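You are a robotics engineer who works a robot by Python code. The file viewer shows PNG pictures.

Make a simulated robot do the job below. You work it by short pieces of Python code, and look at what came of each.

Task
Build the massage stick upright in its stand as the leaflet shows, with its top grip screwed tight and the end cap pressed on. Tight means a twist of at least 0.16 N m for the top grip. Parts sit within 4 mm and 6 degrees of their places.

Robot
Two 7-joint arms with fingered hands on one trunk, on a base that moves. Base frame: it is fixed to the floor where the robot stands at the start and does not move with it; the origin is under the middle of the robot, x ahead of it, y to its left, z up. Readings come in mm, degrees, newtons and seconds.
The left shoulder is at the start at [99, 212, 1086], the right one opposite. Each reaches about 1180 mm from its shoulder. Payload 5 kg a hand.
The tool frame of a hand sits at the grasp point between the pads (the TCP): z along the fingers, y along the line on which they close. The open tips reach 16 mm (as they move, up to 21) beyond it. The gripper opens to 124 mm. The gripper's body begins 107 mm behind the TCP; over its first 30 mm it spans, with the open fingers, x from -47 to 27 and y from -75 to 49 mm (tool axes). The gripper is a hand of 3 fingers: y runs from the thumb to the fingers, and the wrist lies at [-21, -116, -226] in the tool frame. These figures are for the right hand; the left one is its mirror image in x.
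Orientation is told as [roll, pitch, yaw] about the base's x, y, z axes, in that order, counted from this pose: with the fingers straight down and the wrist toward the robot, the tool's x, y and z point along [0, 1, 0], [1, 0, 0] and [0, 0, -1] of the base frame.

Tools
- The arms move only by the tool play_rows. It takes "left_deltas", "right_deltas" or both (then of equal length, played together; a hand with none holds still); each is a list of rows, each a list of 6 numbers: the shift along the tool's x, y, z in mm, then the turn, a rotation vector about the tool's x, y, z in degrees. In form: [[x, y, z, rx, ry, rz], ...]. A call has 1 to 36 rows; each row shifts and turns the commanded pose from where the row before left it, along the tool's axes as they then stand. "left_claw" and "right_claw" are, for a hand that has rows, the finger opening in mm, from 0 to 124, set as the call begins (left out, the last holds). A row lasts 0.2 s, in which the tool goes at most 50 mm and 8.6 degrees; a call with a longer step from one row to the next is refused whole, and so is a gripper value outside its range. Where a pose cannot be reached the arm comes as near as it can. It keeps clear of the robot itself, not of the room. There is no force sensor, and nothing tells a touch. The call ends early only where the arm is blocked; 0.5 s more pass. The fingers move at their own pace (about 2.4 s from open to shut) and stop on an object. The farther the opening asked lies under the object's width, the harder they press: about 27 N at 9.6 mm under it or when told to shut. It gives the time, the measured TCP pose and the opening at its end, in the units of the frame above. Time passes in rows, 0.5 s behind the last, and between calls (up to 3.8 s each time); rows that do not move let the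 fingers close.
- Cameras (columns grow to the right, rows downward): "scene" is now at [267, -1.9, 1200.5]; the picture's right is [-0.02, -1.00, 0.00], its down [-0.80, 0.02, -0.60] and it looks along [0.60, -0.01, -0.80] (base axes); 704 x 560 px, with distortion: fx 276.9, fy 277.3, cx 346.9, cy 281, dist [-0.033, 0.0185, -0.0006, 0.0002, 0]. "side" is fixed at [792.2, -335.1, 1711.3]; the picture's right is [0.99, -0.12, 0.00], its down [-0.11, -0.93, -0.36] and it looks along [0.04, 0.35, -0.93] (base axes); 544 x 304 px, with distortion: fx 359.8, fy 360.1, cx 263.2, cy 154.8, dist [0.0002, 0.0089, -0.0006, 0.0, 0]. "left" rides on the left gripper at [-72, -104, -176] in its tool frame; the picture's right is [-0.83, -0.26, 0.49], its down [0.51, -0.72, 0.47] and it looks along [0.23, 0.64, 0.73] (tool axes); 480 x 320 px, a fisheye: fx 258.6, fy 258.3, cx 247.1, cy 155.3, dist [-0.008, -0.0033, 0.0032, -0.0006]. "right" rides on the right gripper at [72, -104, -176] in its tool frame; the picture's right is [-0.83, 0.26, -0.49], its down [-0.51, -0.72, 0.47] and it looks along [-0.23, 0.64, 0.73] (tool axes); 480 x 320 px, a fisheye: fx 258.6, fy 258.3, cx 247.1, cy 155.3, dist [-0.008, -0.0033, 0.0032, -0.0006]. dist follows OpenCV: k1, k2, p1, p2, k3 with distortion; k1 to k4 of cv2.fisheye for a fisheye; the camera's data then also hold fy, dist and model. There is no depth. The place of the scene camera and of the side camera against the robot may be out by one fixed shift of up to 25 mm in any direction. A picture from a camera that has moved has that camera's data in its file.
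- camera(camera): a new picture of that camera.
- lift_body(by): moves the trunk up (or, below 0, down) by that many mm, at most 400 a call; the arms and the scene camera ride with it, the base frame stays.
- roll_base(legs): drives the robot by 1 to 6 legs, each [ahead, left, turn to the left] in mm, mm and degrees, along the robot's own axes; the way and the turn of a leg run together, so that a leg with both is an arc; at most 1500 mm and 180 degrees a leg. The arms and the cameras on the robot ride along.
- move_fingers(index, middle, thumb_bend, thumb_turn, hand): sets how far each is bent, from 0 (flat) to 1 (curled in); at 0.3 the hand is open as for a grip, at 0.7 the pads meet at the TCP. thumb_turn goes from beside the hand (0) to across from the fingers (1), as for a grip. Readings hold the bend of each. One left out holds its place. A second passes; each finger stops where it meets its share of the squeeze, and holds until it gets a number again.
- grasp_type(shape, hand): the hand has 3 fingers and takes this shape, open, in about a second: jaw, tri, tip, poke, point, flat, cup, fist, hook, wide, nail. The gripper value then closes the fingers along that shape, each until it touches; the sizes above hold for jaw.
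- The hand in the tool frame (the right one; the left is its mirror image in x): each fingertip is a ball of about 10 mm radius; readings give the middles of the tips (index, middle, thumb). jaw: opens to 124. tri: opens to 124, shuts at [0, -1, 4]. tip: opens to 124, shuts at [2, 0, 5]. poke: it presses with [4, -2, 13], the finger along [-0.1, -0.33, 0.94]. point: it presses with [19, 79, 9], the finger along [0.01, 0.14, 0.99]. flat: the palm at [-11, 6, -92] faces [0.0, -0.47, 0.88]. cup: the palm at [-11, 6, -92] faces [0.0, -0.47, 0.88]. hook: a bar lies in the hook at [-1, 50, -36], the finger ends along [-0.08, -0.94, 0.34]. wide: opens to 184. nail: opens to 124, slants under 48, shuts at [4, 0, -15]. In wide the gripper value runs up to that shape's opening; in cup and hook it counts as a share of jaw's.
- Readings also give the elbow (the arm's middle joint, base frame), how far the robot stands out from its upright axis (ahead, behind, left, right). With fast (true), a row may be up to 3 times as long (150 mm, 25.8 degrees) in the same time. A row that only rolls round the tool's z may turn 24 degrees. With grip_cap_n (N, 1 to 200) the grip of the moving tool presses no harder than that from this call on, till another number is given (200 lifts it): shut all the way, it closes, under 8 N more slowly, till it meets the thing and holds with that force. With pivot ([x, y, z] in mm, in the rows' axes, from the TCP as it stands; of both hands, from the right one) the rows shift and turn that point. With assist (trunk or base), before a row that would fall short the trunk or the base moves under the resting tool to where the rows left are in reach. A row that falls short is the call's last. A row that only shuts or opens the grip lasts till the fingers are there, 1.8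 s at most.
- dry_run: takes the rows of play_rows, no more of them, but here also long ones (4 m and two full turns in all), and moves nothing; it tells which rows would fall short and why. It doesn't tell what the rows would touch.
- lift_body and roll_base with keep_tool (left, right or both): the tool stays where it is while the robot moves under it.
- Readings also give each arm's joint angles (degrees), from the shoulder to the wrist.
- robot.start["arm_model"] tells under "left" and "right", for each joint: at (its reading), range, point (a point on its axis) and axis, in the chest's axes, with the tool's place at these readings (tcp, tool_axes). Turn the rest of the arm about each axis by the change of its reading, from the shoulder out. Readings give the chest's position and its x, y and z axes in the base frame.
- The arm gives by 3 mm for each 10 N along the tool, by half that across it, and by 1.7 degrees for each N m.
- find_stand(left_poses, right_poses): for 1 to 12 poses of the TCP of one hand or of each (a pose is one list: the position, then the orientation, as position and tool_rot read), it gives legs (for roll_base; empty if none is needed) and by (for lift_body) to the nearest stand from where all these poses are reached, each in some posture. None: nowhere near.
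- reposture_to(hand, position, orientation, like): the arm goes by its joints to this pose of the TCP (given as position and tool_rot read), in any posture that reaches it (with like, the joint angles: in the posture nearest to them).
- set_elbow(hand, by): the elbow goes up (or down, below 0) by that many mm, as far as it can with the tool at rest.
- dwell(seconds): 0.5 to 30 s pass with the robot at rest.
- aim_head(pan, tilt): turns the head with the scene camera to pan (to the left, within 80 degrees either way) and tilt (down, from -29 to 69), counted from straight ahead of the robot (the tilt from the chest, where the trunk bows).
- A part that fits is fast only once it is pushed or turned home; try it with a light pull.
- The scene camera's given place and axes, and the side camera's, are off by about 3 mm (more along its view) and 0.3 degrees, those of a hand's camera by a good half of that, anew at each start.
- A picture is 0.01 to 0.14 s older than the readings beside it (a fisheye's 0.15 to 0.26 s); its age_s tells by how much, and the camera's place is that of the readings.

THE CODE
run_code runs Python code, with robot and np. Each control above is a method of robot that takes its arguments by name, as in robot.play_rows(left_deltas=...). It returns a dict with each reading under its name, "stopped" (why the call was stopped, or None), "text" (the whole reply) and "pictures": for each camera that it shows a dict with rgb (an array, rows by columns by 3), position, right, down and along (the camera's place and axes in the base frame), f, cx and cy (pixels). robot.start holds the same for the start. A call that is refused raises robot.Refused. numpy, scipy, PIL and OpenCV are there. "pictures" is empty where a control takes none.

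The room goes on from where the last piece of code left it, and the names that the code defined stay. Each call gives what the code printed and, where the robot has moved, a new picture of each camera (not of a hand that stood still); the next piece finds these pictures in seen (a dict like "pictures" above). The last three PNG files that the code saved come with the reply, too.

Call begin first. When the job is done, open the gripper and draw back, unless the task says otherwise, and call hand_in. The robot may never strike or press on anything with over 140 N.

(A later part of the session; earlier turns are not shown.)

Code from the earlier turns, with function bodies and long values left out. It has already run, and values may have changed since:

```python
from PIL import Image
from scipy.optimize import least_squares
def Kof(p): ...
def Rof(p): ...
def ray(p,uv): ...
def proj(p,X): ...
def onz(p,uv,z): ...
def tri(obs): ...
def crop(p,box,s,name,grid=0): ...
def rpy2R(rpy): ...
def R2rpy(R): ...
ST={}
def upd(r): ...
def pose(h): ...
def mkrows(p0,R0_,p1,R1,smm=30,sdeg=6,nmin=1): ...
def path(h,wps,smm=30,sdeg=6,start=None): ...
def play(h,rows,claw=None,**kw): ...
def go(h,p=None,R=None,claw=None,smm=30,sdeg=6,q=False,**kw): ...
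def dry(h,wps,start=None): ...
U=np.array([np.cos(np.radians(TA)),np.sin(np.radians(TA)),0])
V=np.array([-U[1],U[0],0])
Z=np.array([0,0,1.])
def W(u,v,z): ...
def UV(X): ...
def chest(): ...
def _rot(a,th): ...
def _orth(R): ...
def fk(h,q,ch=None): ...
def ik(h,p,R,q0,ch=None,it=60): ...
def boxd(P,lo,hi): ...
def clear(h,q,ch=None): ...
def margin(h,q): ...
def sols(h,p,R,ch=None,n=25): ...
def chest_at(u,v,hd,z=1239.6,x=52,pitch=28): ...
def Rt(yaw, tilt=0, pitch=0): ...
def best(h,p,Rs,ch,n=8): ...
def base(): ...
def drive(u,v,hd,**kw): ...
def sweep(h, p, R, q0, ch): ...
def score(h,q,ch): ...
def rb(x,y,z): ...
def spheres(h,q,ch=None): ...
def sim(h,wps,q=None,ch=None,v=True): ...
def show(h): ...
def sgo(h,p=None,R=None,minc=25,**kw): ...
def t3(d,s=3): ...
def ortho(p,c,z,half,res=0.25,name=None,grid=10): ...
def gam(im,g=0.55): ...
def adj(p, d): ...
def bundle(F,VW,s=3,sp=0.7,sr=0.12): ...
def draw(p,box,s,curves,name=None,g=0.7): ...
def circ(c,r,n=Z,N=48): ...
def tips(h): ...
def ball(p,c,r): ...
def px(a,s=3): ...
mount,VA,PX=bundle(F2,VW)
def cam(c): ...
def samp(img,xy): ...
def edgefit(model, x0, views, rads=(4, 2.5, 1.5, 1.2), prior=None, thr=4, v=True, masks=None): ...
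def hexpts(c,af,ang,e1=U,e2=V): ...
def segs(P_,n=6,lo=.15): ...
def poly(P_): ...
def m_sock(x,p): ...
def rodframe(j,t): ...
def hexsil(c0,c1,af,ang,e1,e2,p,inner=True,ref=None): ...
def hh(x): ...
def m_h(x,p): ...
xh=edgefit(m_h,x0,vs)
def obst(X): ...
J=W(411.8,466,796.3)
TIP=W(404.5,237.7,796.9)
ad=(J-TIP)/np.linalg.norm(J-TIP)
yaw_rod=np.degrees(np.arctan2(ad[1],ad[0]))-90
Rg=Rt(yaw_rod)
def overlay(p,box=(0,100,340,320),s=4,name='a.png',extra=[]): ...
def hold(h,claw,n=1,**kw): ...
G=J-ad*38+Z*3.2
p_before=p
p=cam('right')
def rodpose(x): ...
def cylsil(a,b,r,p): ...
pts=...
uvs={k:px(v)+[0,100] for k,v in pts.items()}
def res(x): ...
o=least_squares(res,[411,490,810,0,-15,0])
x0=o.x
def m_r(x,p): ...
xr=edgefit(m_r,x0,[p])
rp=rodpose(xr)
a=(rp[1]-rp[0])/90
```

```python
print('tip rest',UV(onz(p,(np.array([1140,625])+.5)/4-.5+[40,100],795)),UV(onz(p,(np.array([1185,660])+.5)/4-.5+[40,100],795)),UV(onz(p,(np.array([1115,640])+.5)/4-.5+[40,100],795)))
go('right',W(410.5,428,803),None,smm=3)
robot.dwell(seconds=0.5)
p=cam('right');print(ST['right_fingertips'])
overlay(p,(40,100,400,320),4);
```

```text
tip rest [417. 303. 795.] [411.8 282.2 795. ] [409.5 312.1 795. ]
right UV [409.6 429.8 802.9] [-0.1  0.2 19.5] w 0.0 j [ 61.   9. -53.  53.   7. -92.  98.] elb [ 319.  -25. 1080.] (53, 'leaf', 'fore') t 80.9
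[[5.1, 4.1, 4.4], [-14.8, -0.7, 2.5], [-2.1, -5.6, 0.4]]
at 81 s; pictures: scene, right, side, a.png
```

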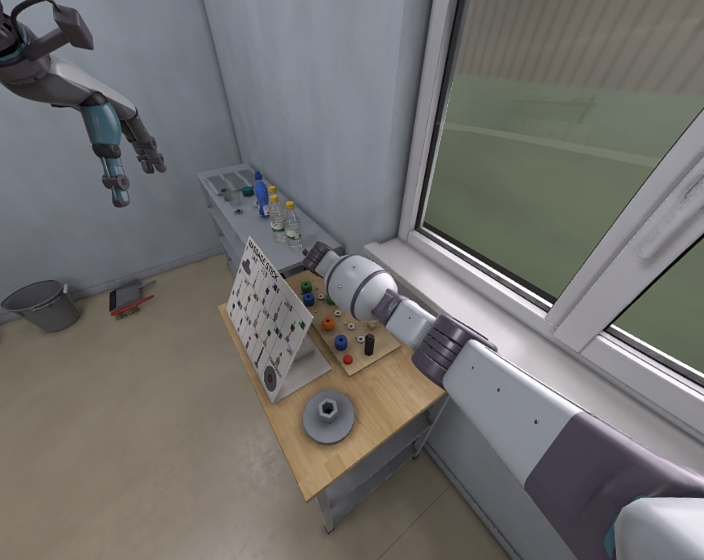

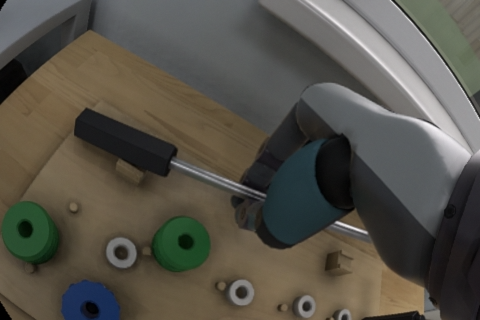

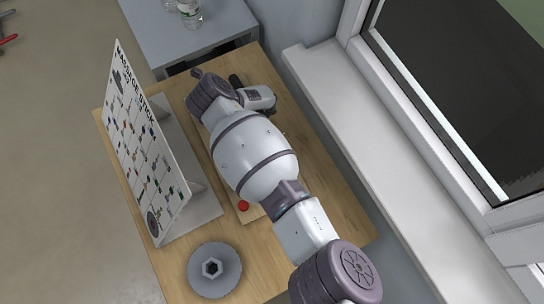

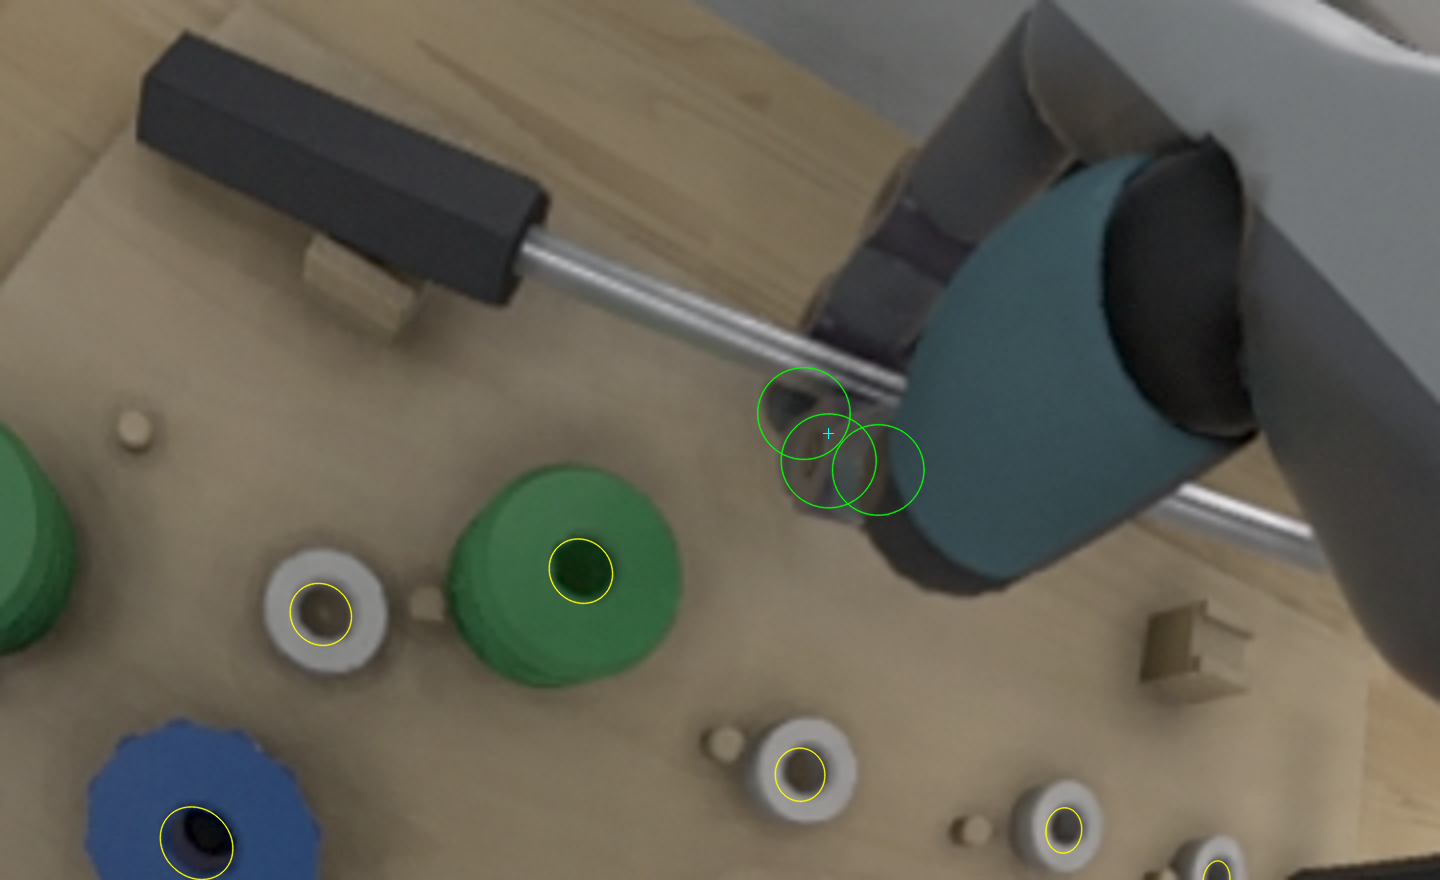

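```python
go('right',W(409,429,790),None,smm=3)
robot.dwell(seconds=0.5)
p=cam('right');print(ST['right_fingertips'])
x0=np.array([412.5,497,799,1,-5,0.])
xr=edgefit(m_r,x0,[p],rads=(8,5,3,2,1.5),prior=[3,10,5,3,10,5]);rp=rodpose(xr);a=(rp[1]-rp[0])/90
print('tip',UV(rp[0]-a*228),'end',UV(rp[1]))
overlay(p,(40,100,400,320),4,extra=[(np.array(s),(255,0,0)) for s in hexsil(*rp,p)]+[(np.linspace(rp[0],rp[0]-a*228,20),(255,0,0)),(np.linspace(J,TIP,20),(0,0,255))]);
```

```text
right UV [408.  427.9 791.4] [-0.1  0.2 19.5] w 0.0 j [ 61.   9. -53.  52.   6. -91.  99.] elb [ 315.  -29. 1077.] (50, 'leaf', 'fore') t 82.8
[[5.1, 4.1, 4.4], [-14.8, -0.7, 2.5], [-2.1, -5.6, 0.4]]
fit [412.57, 503.03, 799.42, 2.36, -8.22, 0.47] med res px 0.23 n [60]
tip [403.3 277.6 832. ] end [416.2 592.  786.6]
at 83 s; pictures: scene, right, side, a.png
```

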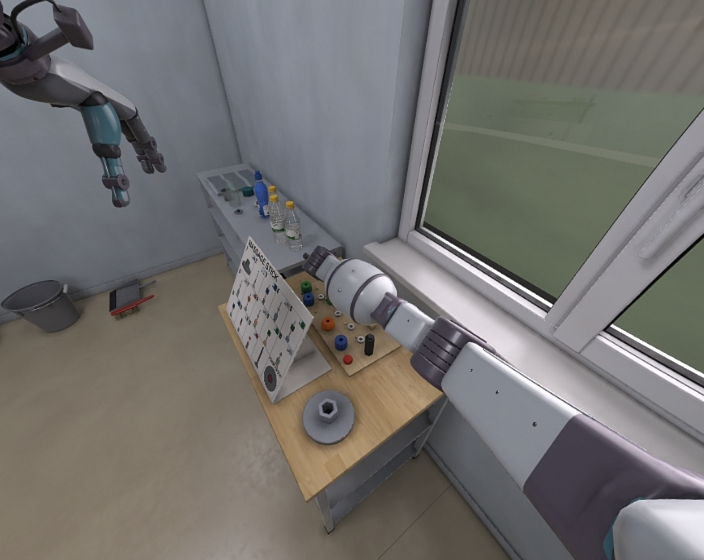

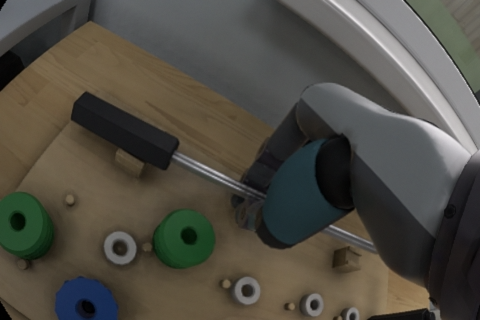

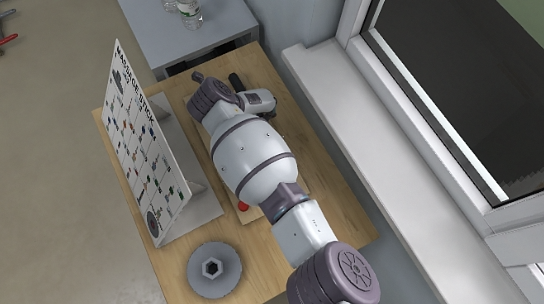

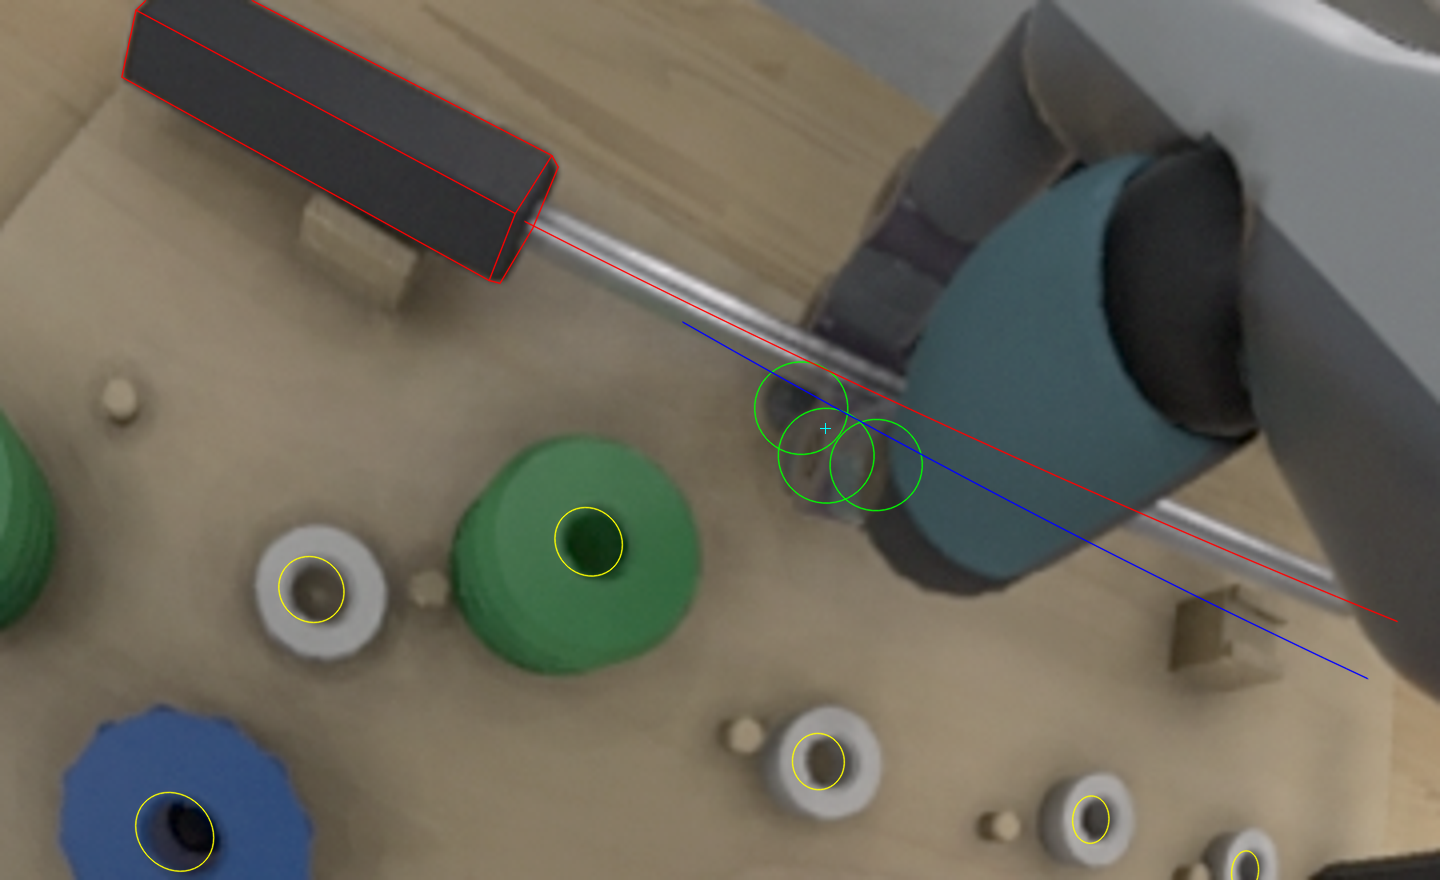

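```python
play('right',[[0,0,2,0,0,0]]*2);show('right')
ims=[]
for w in (4,8,13,30):
    hold('right',w,2); p=cam('right'); ims.append(p['rgb'][80:300,40:420])
Image.fromarray(np.vstack([np.hstack(ims[:2]),np.hstack(ims[2:])])).resize((1520,880),Image.BICUBIC).save('a.png')
```

```text
right UV [408.4 426.3 785.7] [-0.1  0.3 19.5] w 0.0 j [ 60.   8. -53.  51.   6. -90.  99.] elb [ 311.  -28. 1078.] (49, 'leaf', 'fore') t 84.0
w 3.0 [[7.8, 10.6, 5.5], [-14.9, 10.8, 4.9], [0.7, -10.9, 2.5]]
w 8.9 [[8.8, 14.8, 4.3], [-15.6, 12.5, 5.1], [-0.2, -14.3, 2.8]]
w 12.9 [[9.2, 15.8, 6.3], [-15.5, 15.9, 5.3], [-1.3, -17.3, 3.2]]
w 29.2 [[7.5, 24.7, 5.4], [-16.1, 24.5, 5.2], [0.0, -26.3, 4.5]]
at 88 s; pictures: scene, right, side, a.png
```

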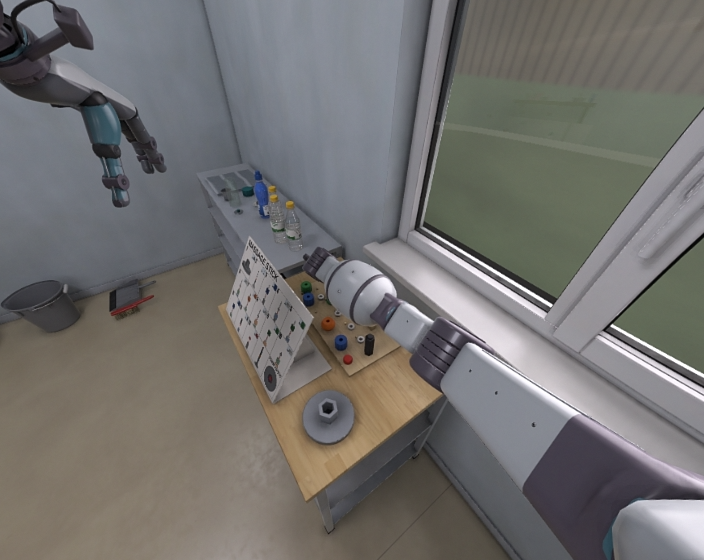

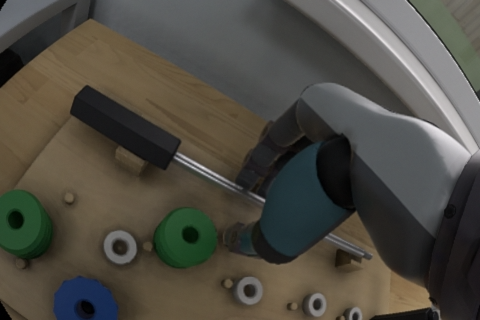

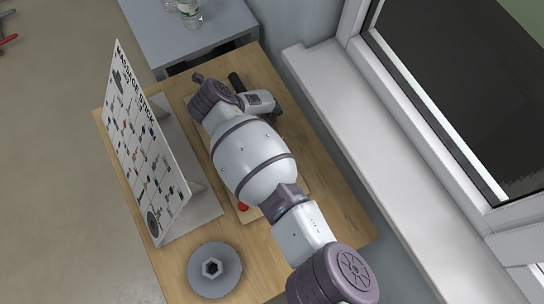

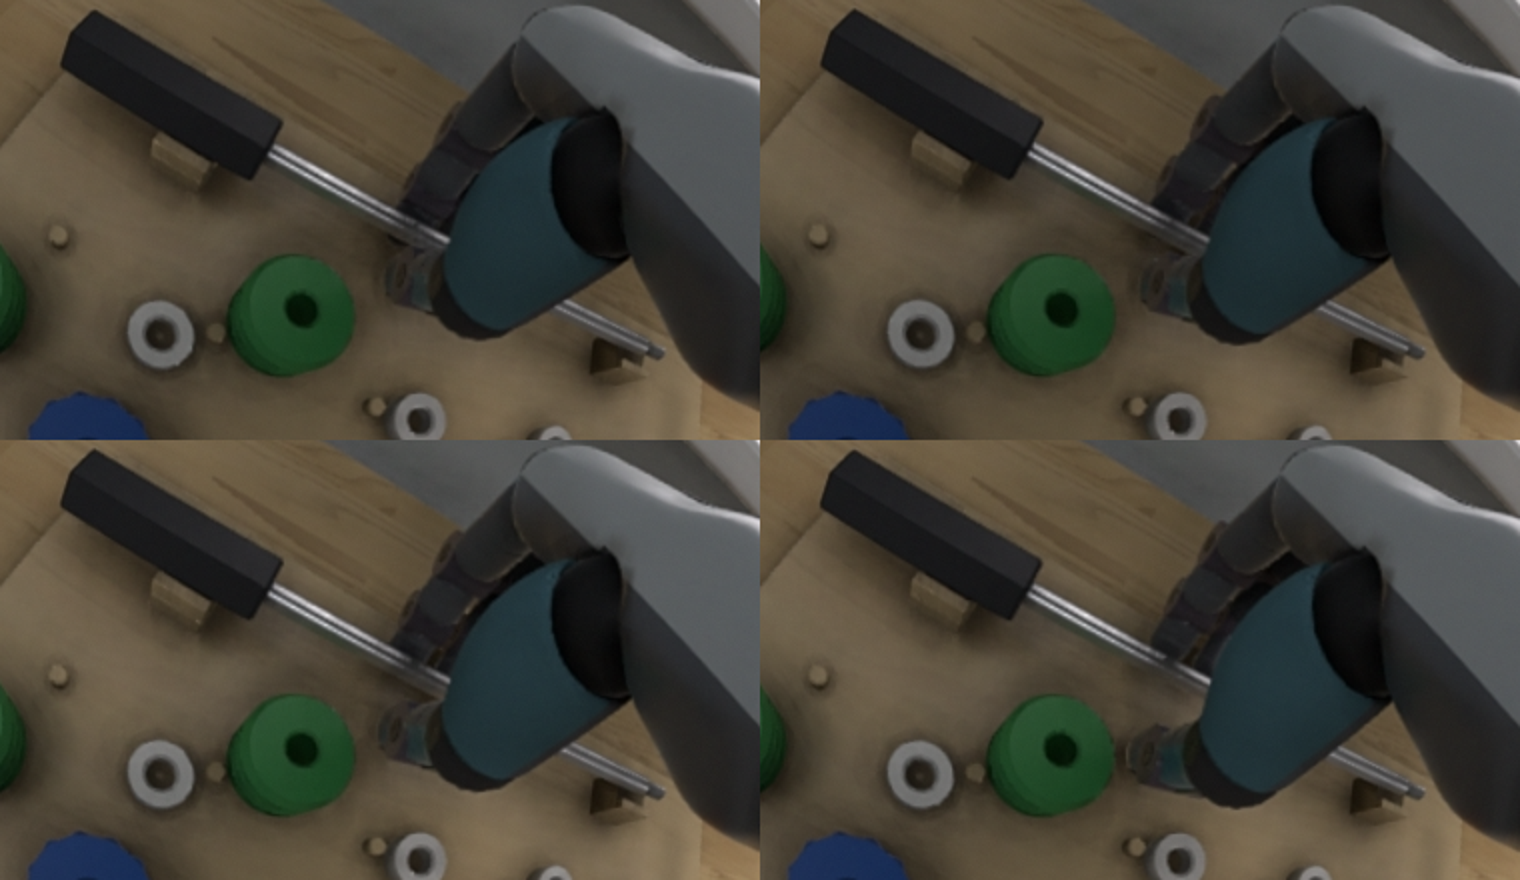

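```python
def pgo(h,p,R=None,tol=0.9,n=3,**kw):
    R=pose(h)[1] if R is None else R
    sgo(h,p,R,q=True,**kw); kw.pop('claw',None)
    for i in range(n):
        e=np.linalg.norm(pose(h)[0]-p)
        if e<tol: break
        go(h,p,R,q=True)
    show(h)
pgo('right',W(410.5,440,803),Rg,smm=8)
hold('right',0,2,grip_cap_n=7)
p=cam('right');im0=p['rgb']
go('right',pose('right')[0]-ad*40,None,smm=5)
robot.dwell(seconds=0.5)
p=cam('right');print(ST['right_fingertips'])
Image.fromarray(np.vstack([im0[80:],p['rgb'][80:]])).resize((1200,1200),Image.BICUBIC).save('a.png')
```

```text
right UV [410.2 440.8 804.1] [ 0.   0.3 19.6] w 28.9 j [ 62.   7. -52.  50.   6. -90.  98.] elb [ 309.  -15. 1092.] (50, 'leaf', 'fore') t 90.9
w 1.2 [[8.7, 9.1, 6.5], [-16.4, 9.8, 3.6], [0.0, -14.2, 4.3]]
right UV [408.7 399.9 805.8] [ 0.1  0.1 19.5] w 0.8 j [ 58.  13. -53.  61.   6. -95.  99.] elb [ 339.  -58. 1066.] (60, 'leaf', 'fore') t 94.6
[[7.7, 9.0, 5.8], [-16.4, 9.8, 3.6], [0.8, -13.5, 4.2]]
at 95 s; pictures: scene, right, side, a.png
```

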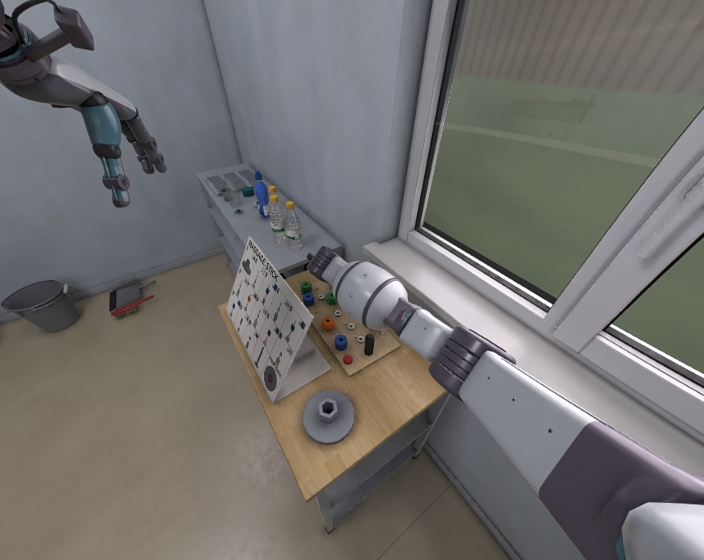

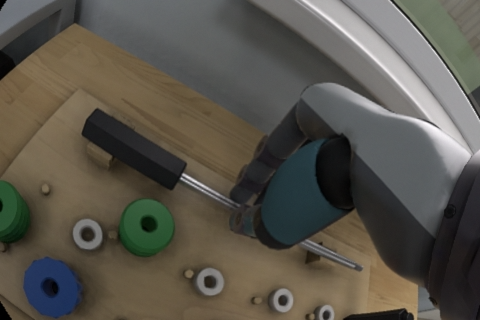

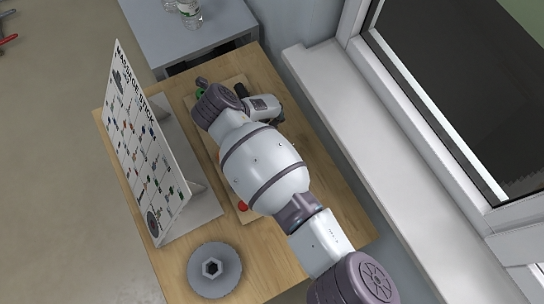

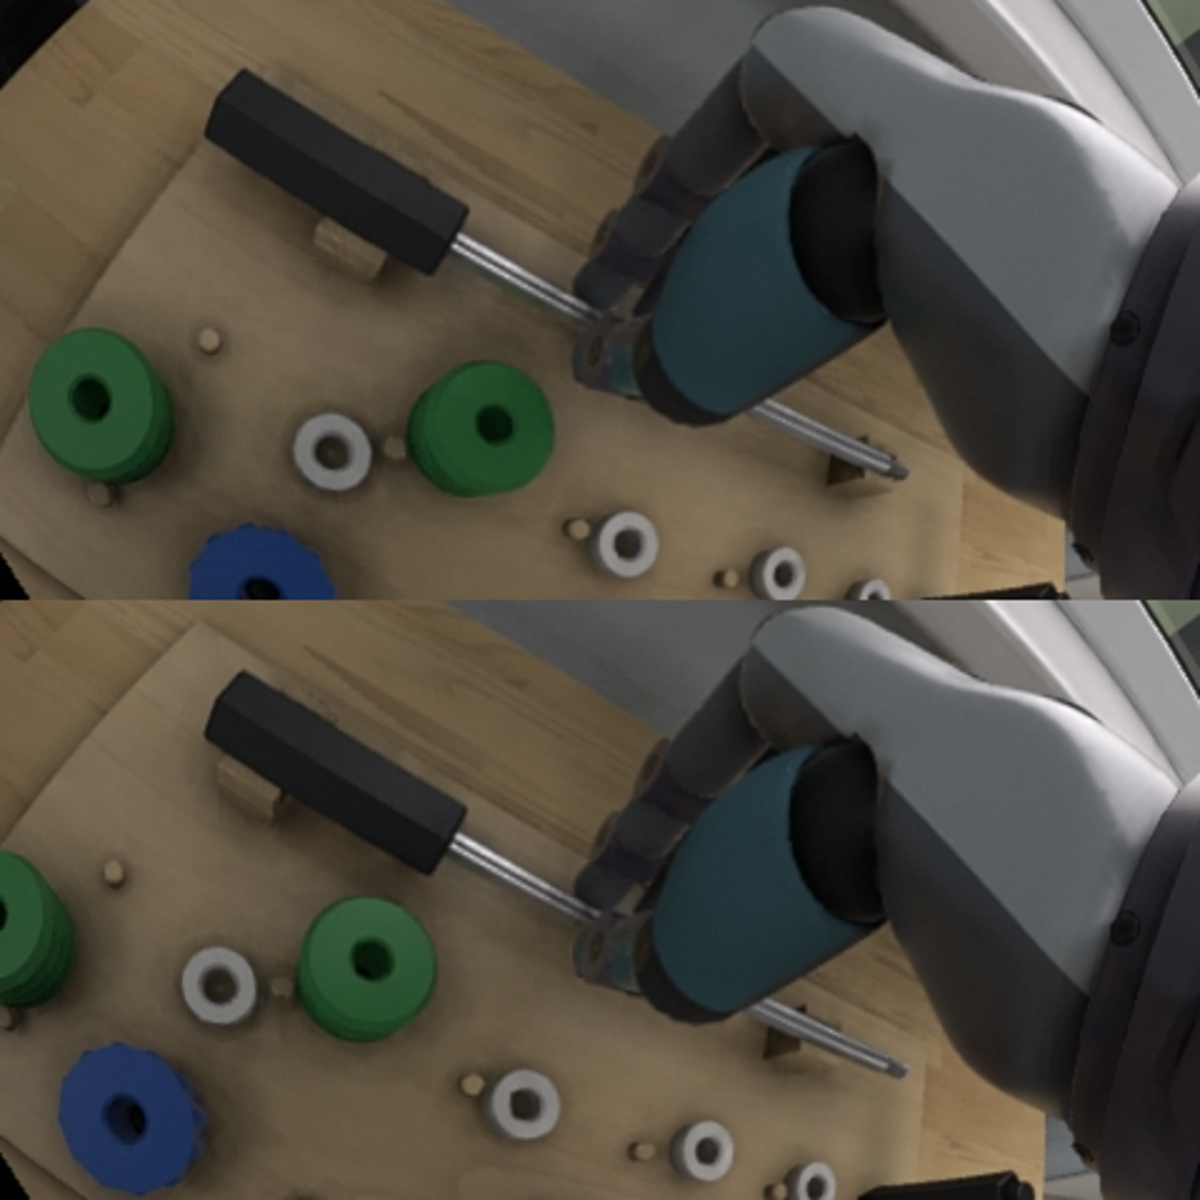

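```python
hold('right',30,2)
go('right',pose('right')[0]+Z*50,None,smm=12)
Rp=Rt(yaw_rod,0,30)
Gh=W(412.5,483,799)
print(sim('right',[(Gh+Z*50,Rp),(Gh,Rp)]))
p1_=cam('right')
sgo('right',Gh+Z*45,Rp,claw=44)
robot.dwell(seconds=0.5)
p=cam('right')
x0=np.array([411.8,460,796.5,1.8,0,0.])
xr=edgefit(m_r,x0,[p1_,p],rads=(6,4,3,2,1.5),prior=[3,10,3,3,2,5]);rp=rodpose(xr);a=(rp[1]-rp[0])/90
overlay(p,(40,100,400,320),4,extra=[(np.array(s),(255,0,0)) for s in hexsil(*rp,p)]+[(np.linspace(rp[0],rp[0]-a*228,20),(255,0,0))]);
```

```text
w 30.8 [[7.4, 24.6, 4.3], [-16.3, 24.9, 4.4], [-0.1, -25.8, 3.0]]
right UV [408.9 399.7 853.7] [ 0.   0.2 19.6] w 30.6 j [  59.   14.  -51.   66.    7. -100.   97.] elb [ 350.  -59. 1076.] (66, 'leaf', 'fore') t 98.1
sim ok False worst (28, 'sill', 'hand') margin 3 [ 78.3  -3.3 -36.9   4.6  27.4 -69.8  74.3] [ 263.2   77.1 1217.1]
(False, (28, 'sill', 'hand'), array([ 78.3,  -3.3, -36.9,   4.6,  27.4, -69.8,  74.3]))
right UV [412.  484.9 841.1] [-0.1 29.8 18.9] w 42.8 j [ 74.   2. -37.  24.  27. -81.  79.] elb [ 295.   50. 1179.] (29, 'sill', 'hand') t 100.0
fit [410.7, 461.2, 792.02, 0.73, 2.14, 0.99] med res px 0.21 n [59, 47]
at 100 s; pictures: scene, right, side, a.png
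```

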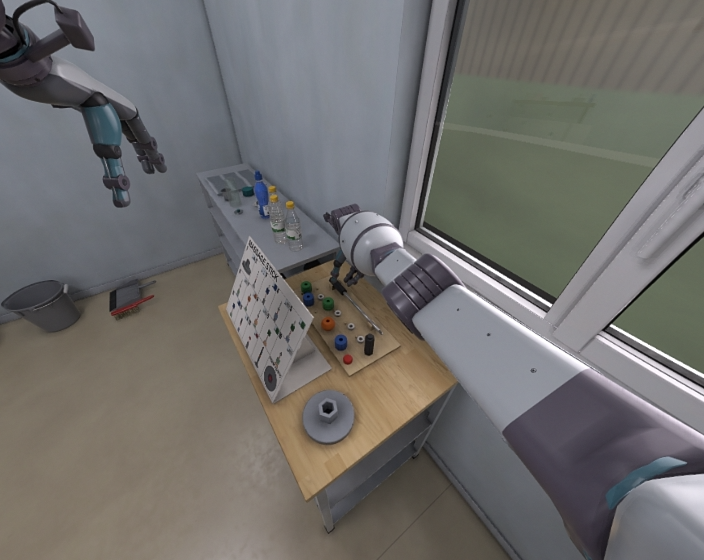

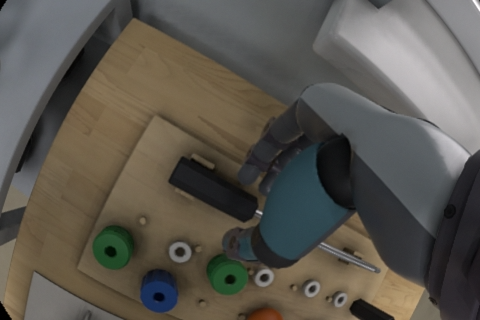

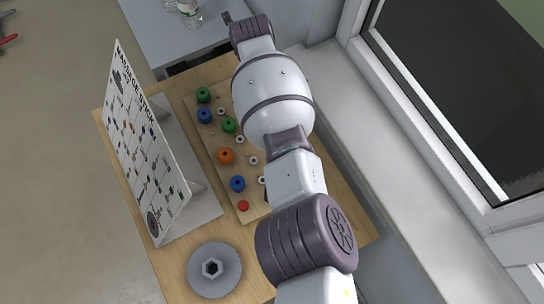

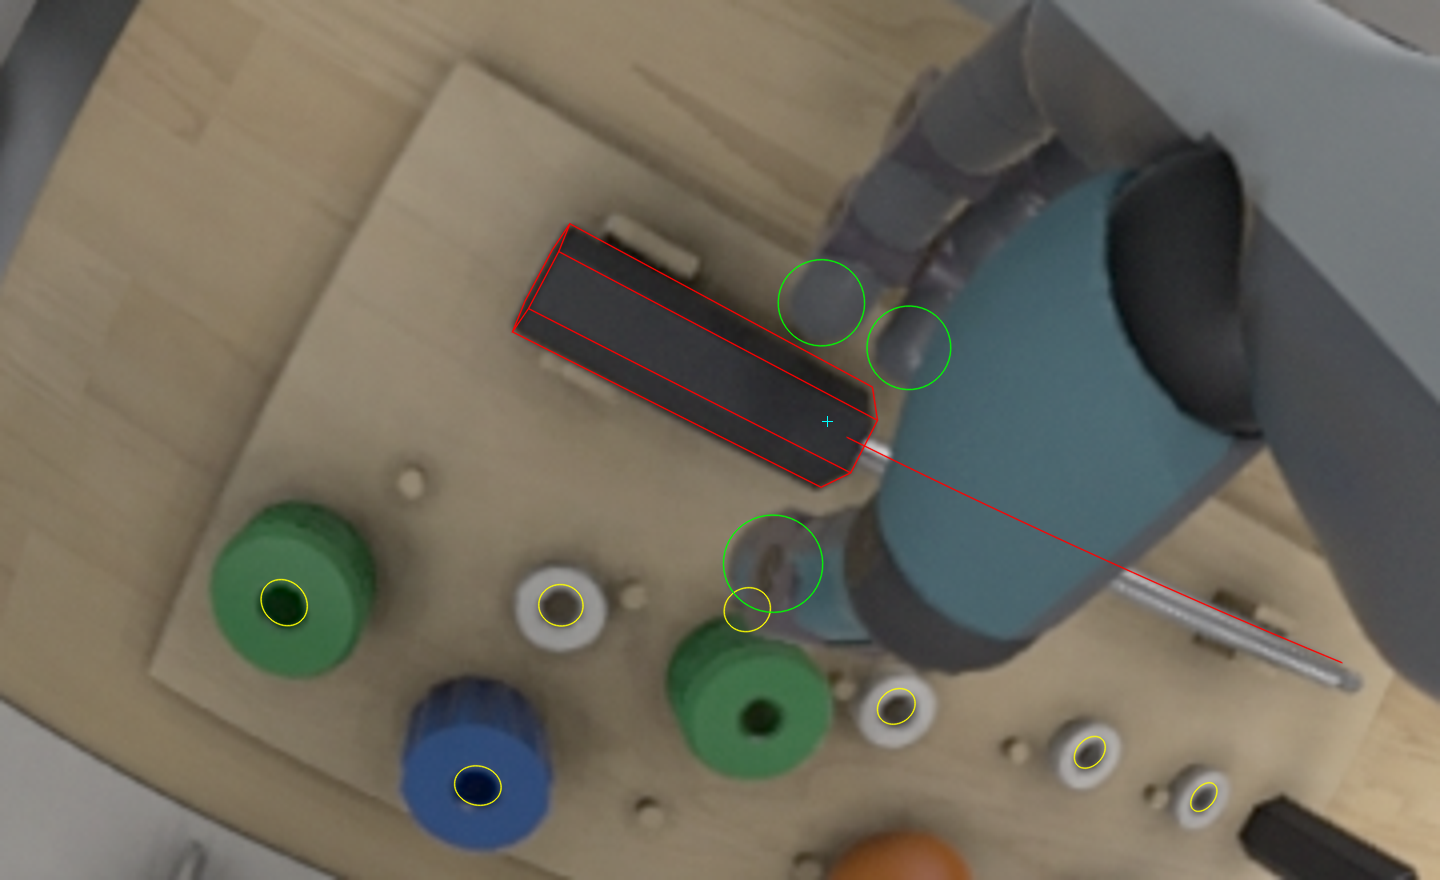

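```python
overlay(p1_,(0,100,400,320),3.5,'a.png');
print(UV(onz(p,(np.array([762,717])+.5)/4-.5+[40,100],803.6)))
crop(seen['scene'],(280,220,420,380),7,'b.png')
print(ST['chest position'],ST['trunk travel left (down, up)'],base())
```

```text
[333.6 451.5 803.6]
[624.6, -716.4, 1372.1] [-550.0, 14.0] [ 625.5 -712.    85.2]
at 100 s; pictures: a.png, b.png
```

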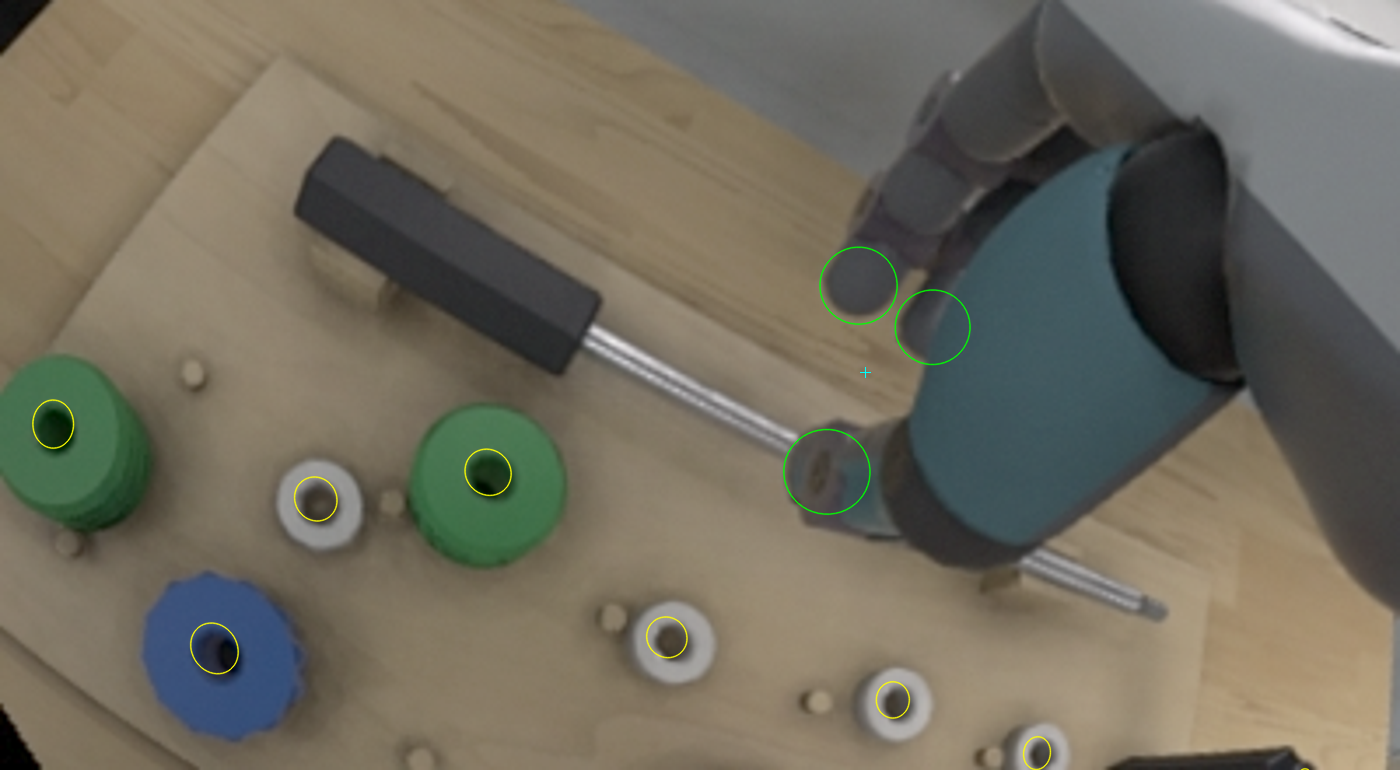

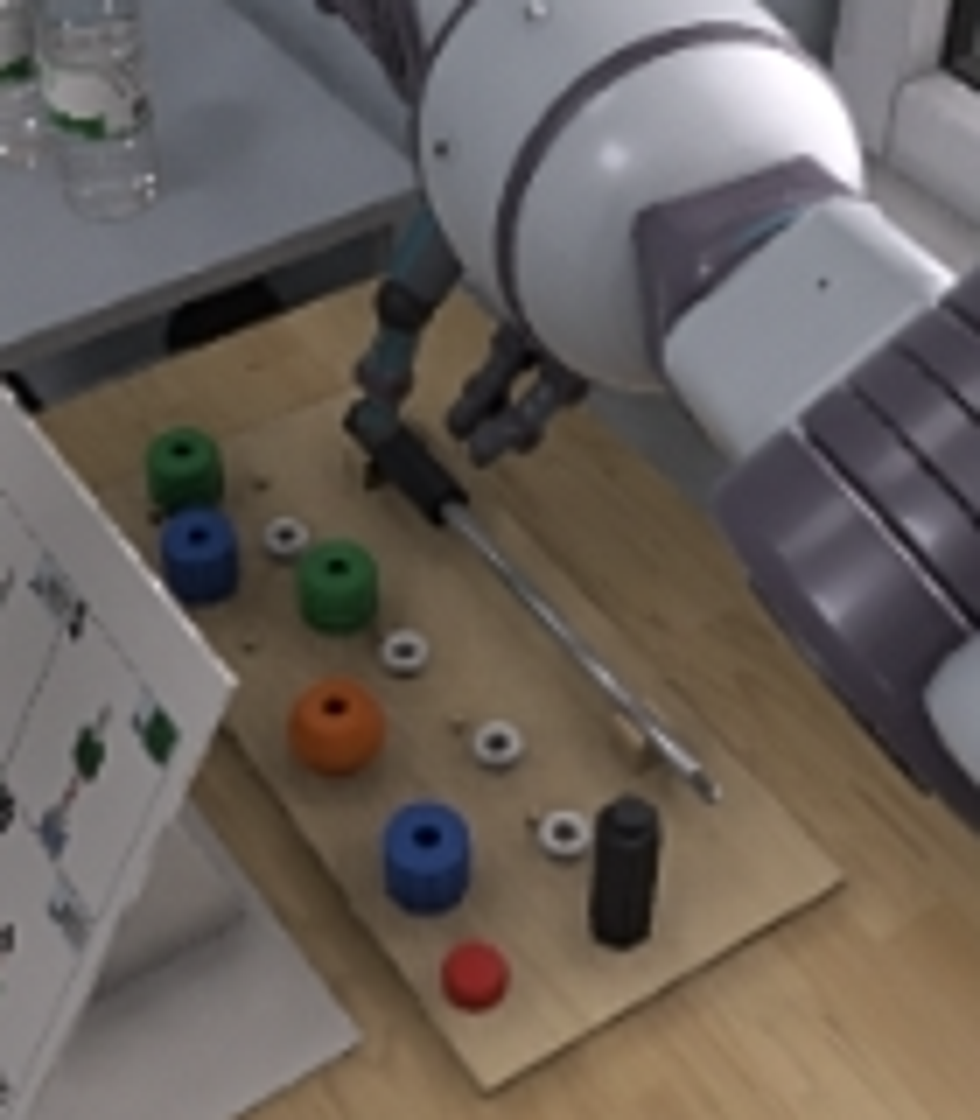

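```python
PX['g2']=W(333.6,451.5,803.6)
go('right',W(400,470,900),None,smm=10)
r=upd(robot.lift_body(by=-60,keep_tool='right'));show('right');show('left');print(ST['chest position'],ST['chest axes'])
print(sim('right',[(Gh+Z*50,Rp),(Gh,Rp)]))
```

```text
right UV [400.5 470.  902.1] [ 0.  29.7 18.9] w 42.8 j [ 69.   7. -36.  43.  27. -94.  84.] elb [ 328.   11. 1150.] (65, 'sill', 'hand') t 102.2
right UV [400.3 470.1 903.4] [ 0.4 29.7 19. ] w 42.8 j [  77.   12.  -35.   61.   28. -106.   88.] elb [ 372.   18. 1064.] (65, 'sill', 'hand') t 103.8
left UV [ -33.3  435.4 1269.7] [-0.1  0.  85. ] w 123.8 j [  89.   51.  -35.  119.   62. -107.   46.] elb [-443.  302. 1210.] (369, 'leaf', 'hand') t 103.8
[628.6, -678.2, 1307.9] [[0.0808, 0.93, -0.3585], [-0.9962, 0.0866, 0.0001], [0.0311, 0.3572, 0.9335]]
sim ok True worst (28, 'sill', 'hand') margin 13 [ 76.3   8.7 -36.3  47.2  26.9 -93.1  84.3] [ 349.3   24.5 1053.1]
(True, (28, 'sill', 'hand'), array([ 76.3,   8.7, -36.3,  47.2,  26.9, -93.1,  84.3]))
at 104 s; pictures: scene, right, left, side
```

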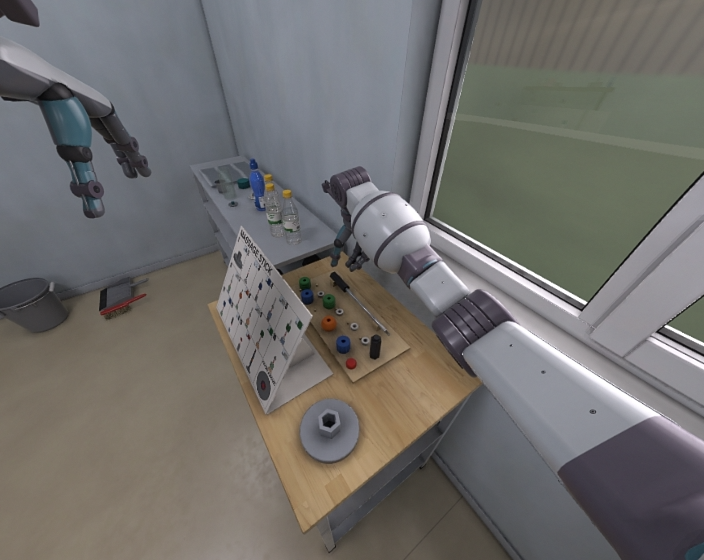

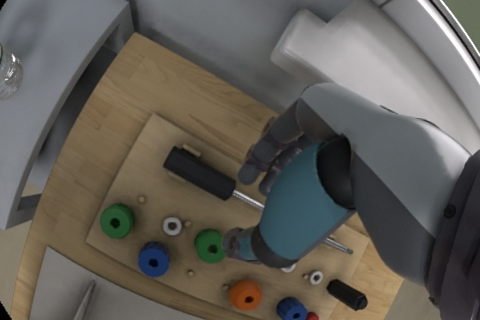

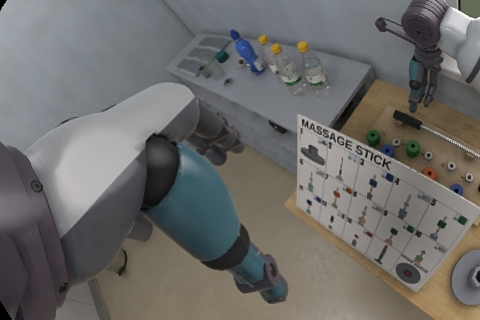

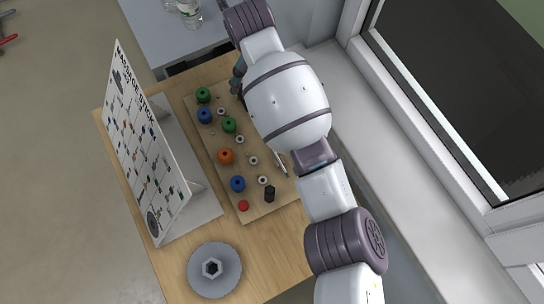

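```python
Rp=Rt(yaw_rod,0,30); zt=Rp[:,2]
Hc=W(412.4,484,796.2)
pA=cam('right')
sgo('right',Hc-zt*42,Rp,claw=36,smm=10,sdeg=3,minc=15)
robot.dwell(seconds=0.5);p=cam('right')
def m_r2(x,p):
    rp=rodpose(x);a=(rp[1]-rp[0])/90
    return segs(hexsil(*rp,p,False,hexsil(*rodpose(x0),p,'ref'))+cylsil(rp[0]-a*165,rp[0]-a*215,4.5,p))
x0=np.array([411.6,461,796.2,1.8,0,0.])
xr=edgefit(m_r2,x0,[p1_,pA,p],rads=(4,3,2,1.5),prior=[3,10,3,1,0.3,5]);rp=rodpose(xr);a=(rp[1]-rp[0])/90
overlay(p,(40,100,400,320),4,extra=[(np.array(s),(255,0,0)) for s in hexsil(*rp,p)]+[(np.linspace(rp[0],rp[0]-a*228,20),(255,0,0))]);
```

```text
Traceback (most recent call last):
  File "code37", line 5, in <module>
    sgo('right',Hc-zt*42,Rp,claw=36,smm=10,sdeg=3,minc=15)
    ~~~^^^^^^^^^^^^^^^^^^^^^^^^^^^^^^^^^^^^^^^^^^^^^^^^^^^
  File "code15", line 25, in sgo
    if not ok or w[0]<minc: raise RuntimeError(f'unsafe {ok} {w} {q}')
                            ^^^^^^^^^^^^^^^^^^^^^^^^^^^^^^^^^^^^^^^^^^
RuntimeError: unsafe True (7, 'sill', 'hand') [ 78.3   9.9 -35.6  47.6  27.7 -95.3  82.9]
at 104 s; pictures: none, as the robot has not moved
```

```python
sgo('right',Hc+U*7+Z*45,Rp,claw=36,smm=10,sdeg=3,minc=15)
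robot.dwell(seconds=0.5);p=cam('right')
def m_r2(x,p):
    rp=rodpose(x);a=(rp[1]-rp[0])/90
    return segs(hexsil(*rp,p,False,hexsil(*rodpose(x0),p,'ref'))+cylsil(rp[0]-a*165,rp[0]-a*215,4.5,p))
x0=np.array([411.6,461,796.2,1.8,0,0.])
xr=edgefit(m_r2,x0,[p1_,pA,p],rads=(4,3,2,1.5),prior=[3,10,3,1,0.3,5]);rp=rodpose(xr);a=(rp[1]-rp[0])/90
overlay(p,(40,100,400,320),4,extra=[(np.array(s),(255,0,0)) for s in hexsil(*rp,p)]+[(np.linspace(rp[0],rp[0]-a*228,20),(255,0,0))]);
```

```text
right UV [419.4 483.5 839.2] [-0.4 30.1 19.8] w 35.8 j [ 78.  10. -38.  50.  30. -96.  84.] elb [ 365.   27. 1071.] (21, 'sill', 'hand') t 105.7
fit [410.46, 461.11, 792.46, 0.84, 1.44, 0.88] med res px 0.3 n [60, 60, 56]
at 106 s; pictures: scene, right, side, a.png
```

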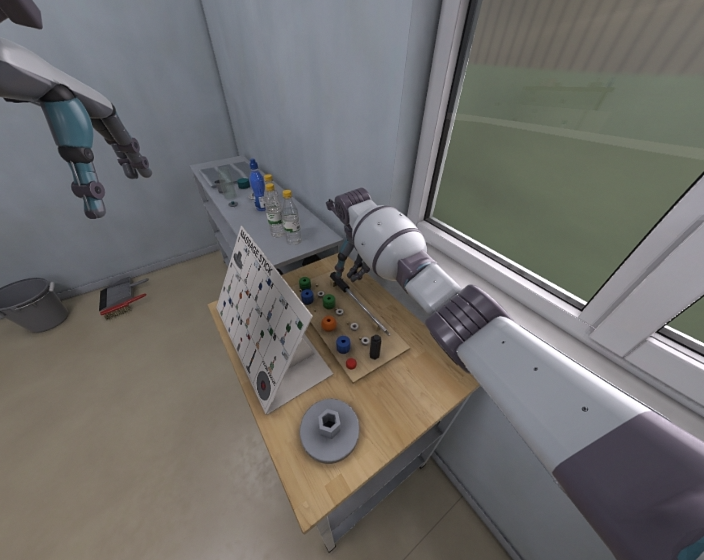

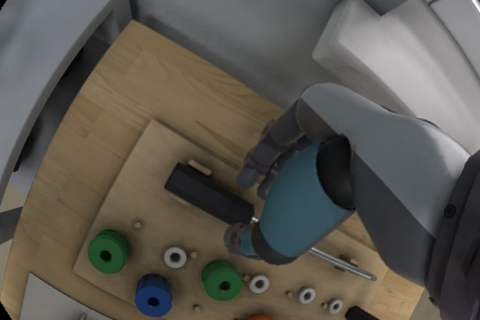

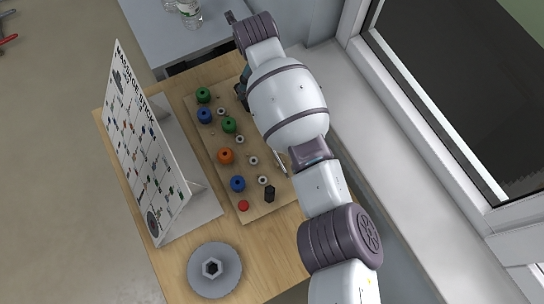

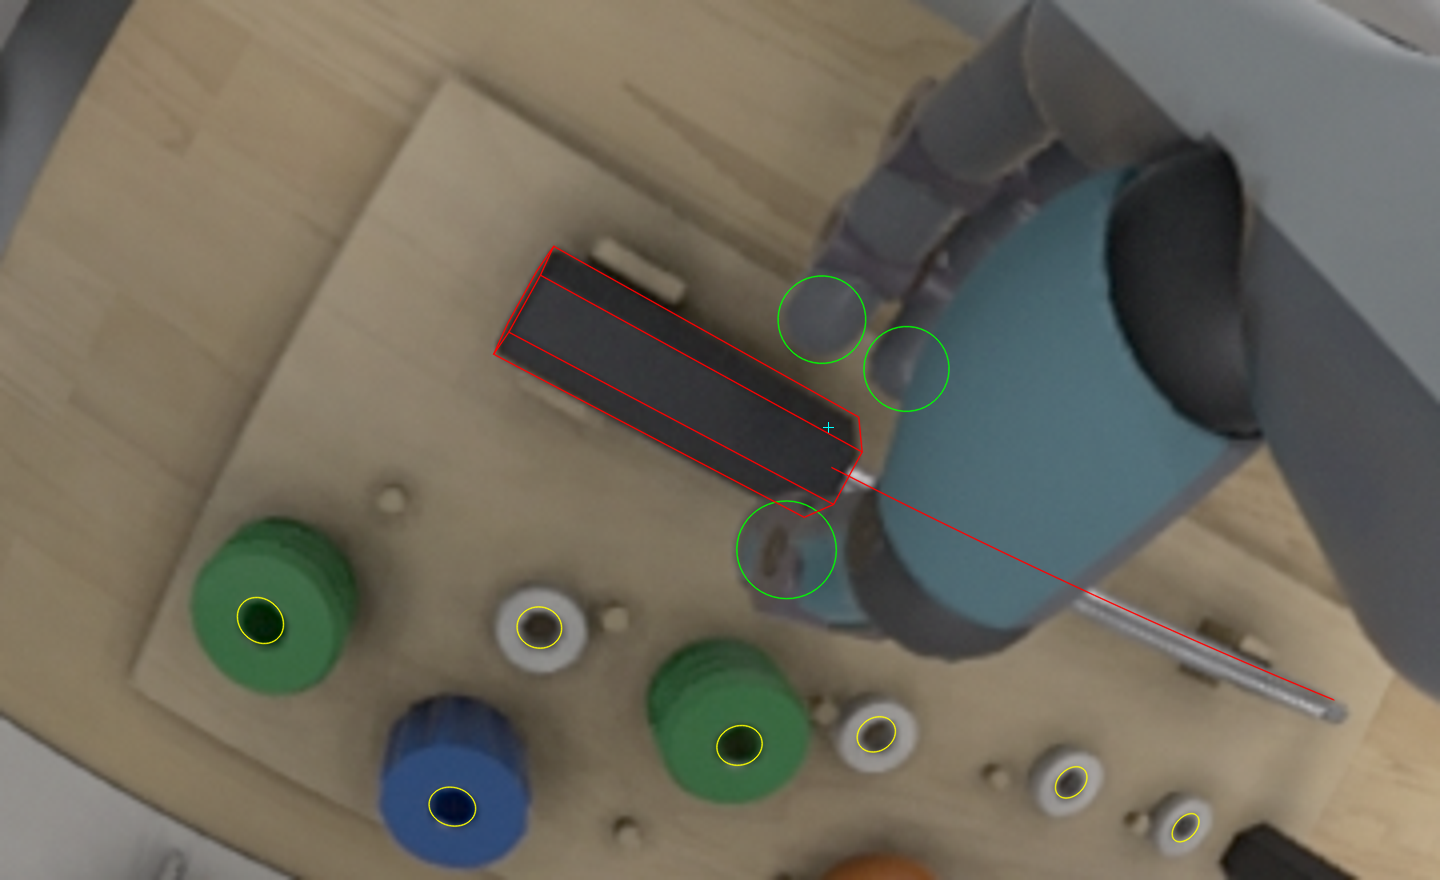

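```python
Hc=W(411.7,484,794.8)
sgo('right',Hc-zt*16+Z*1,Rp,smm=6,minc=15)
pgo('right',Hc-zt*4.8+Rp[:,1]*(-0.5),Rp,smm=4,minc=15,tol=1.2)
pa_=cam('right')
hold('right',0,2,grip_cap_n=200)
robot.dwell(seconds=0.5);p=cam('right');show('right')
Image.fromarray(np.vstack([pa_['rgb'][80:],p['rgb'][80:]])).resize((1200,1200),Image.BICUBIC).save('a.png')
```

```text
right UV [419.4 484.3 810.1] [-0.4 30.  19.4] w 35.8 j [ 78.  10. -40.  47.  30. -93.  85.] elb [ 361.   26. 1067.] (22, 'sill', 'hand') t 107.6
right UV [414.2 482.8 799.5] [-0.4 30.1 19.3] w 35.8 j [ 77.  10. -40.  47.  30. -92.  85.] elb [ 358.   28. 1061.] (26, 'sill', 'hand') t 110.6
w 20.2 [[8.3, 18.2, 4.6], [-14.9, 18.7, 4.4], [-0.1, -22.0, 3.1]]
right UV [414.  483.2 799.2] [-0.4 30.  19.1] w 20.2 j [ 77.  10. -40.  46.  30. -92.  85.] elb [ 357.   30. 1061.] (27, 'sill', 'hand') t 112.1
at 113 s; pictures: scene, right, side, a.png
```

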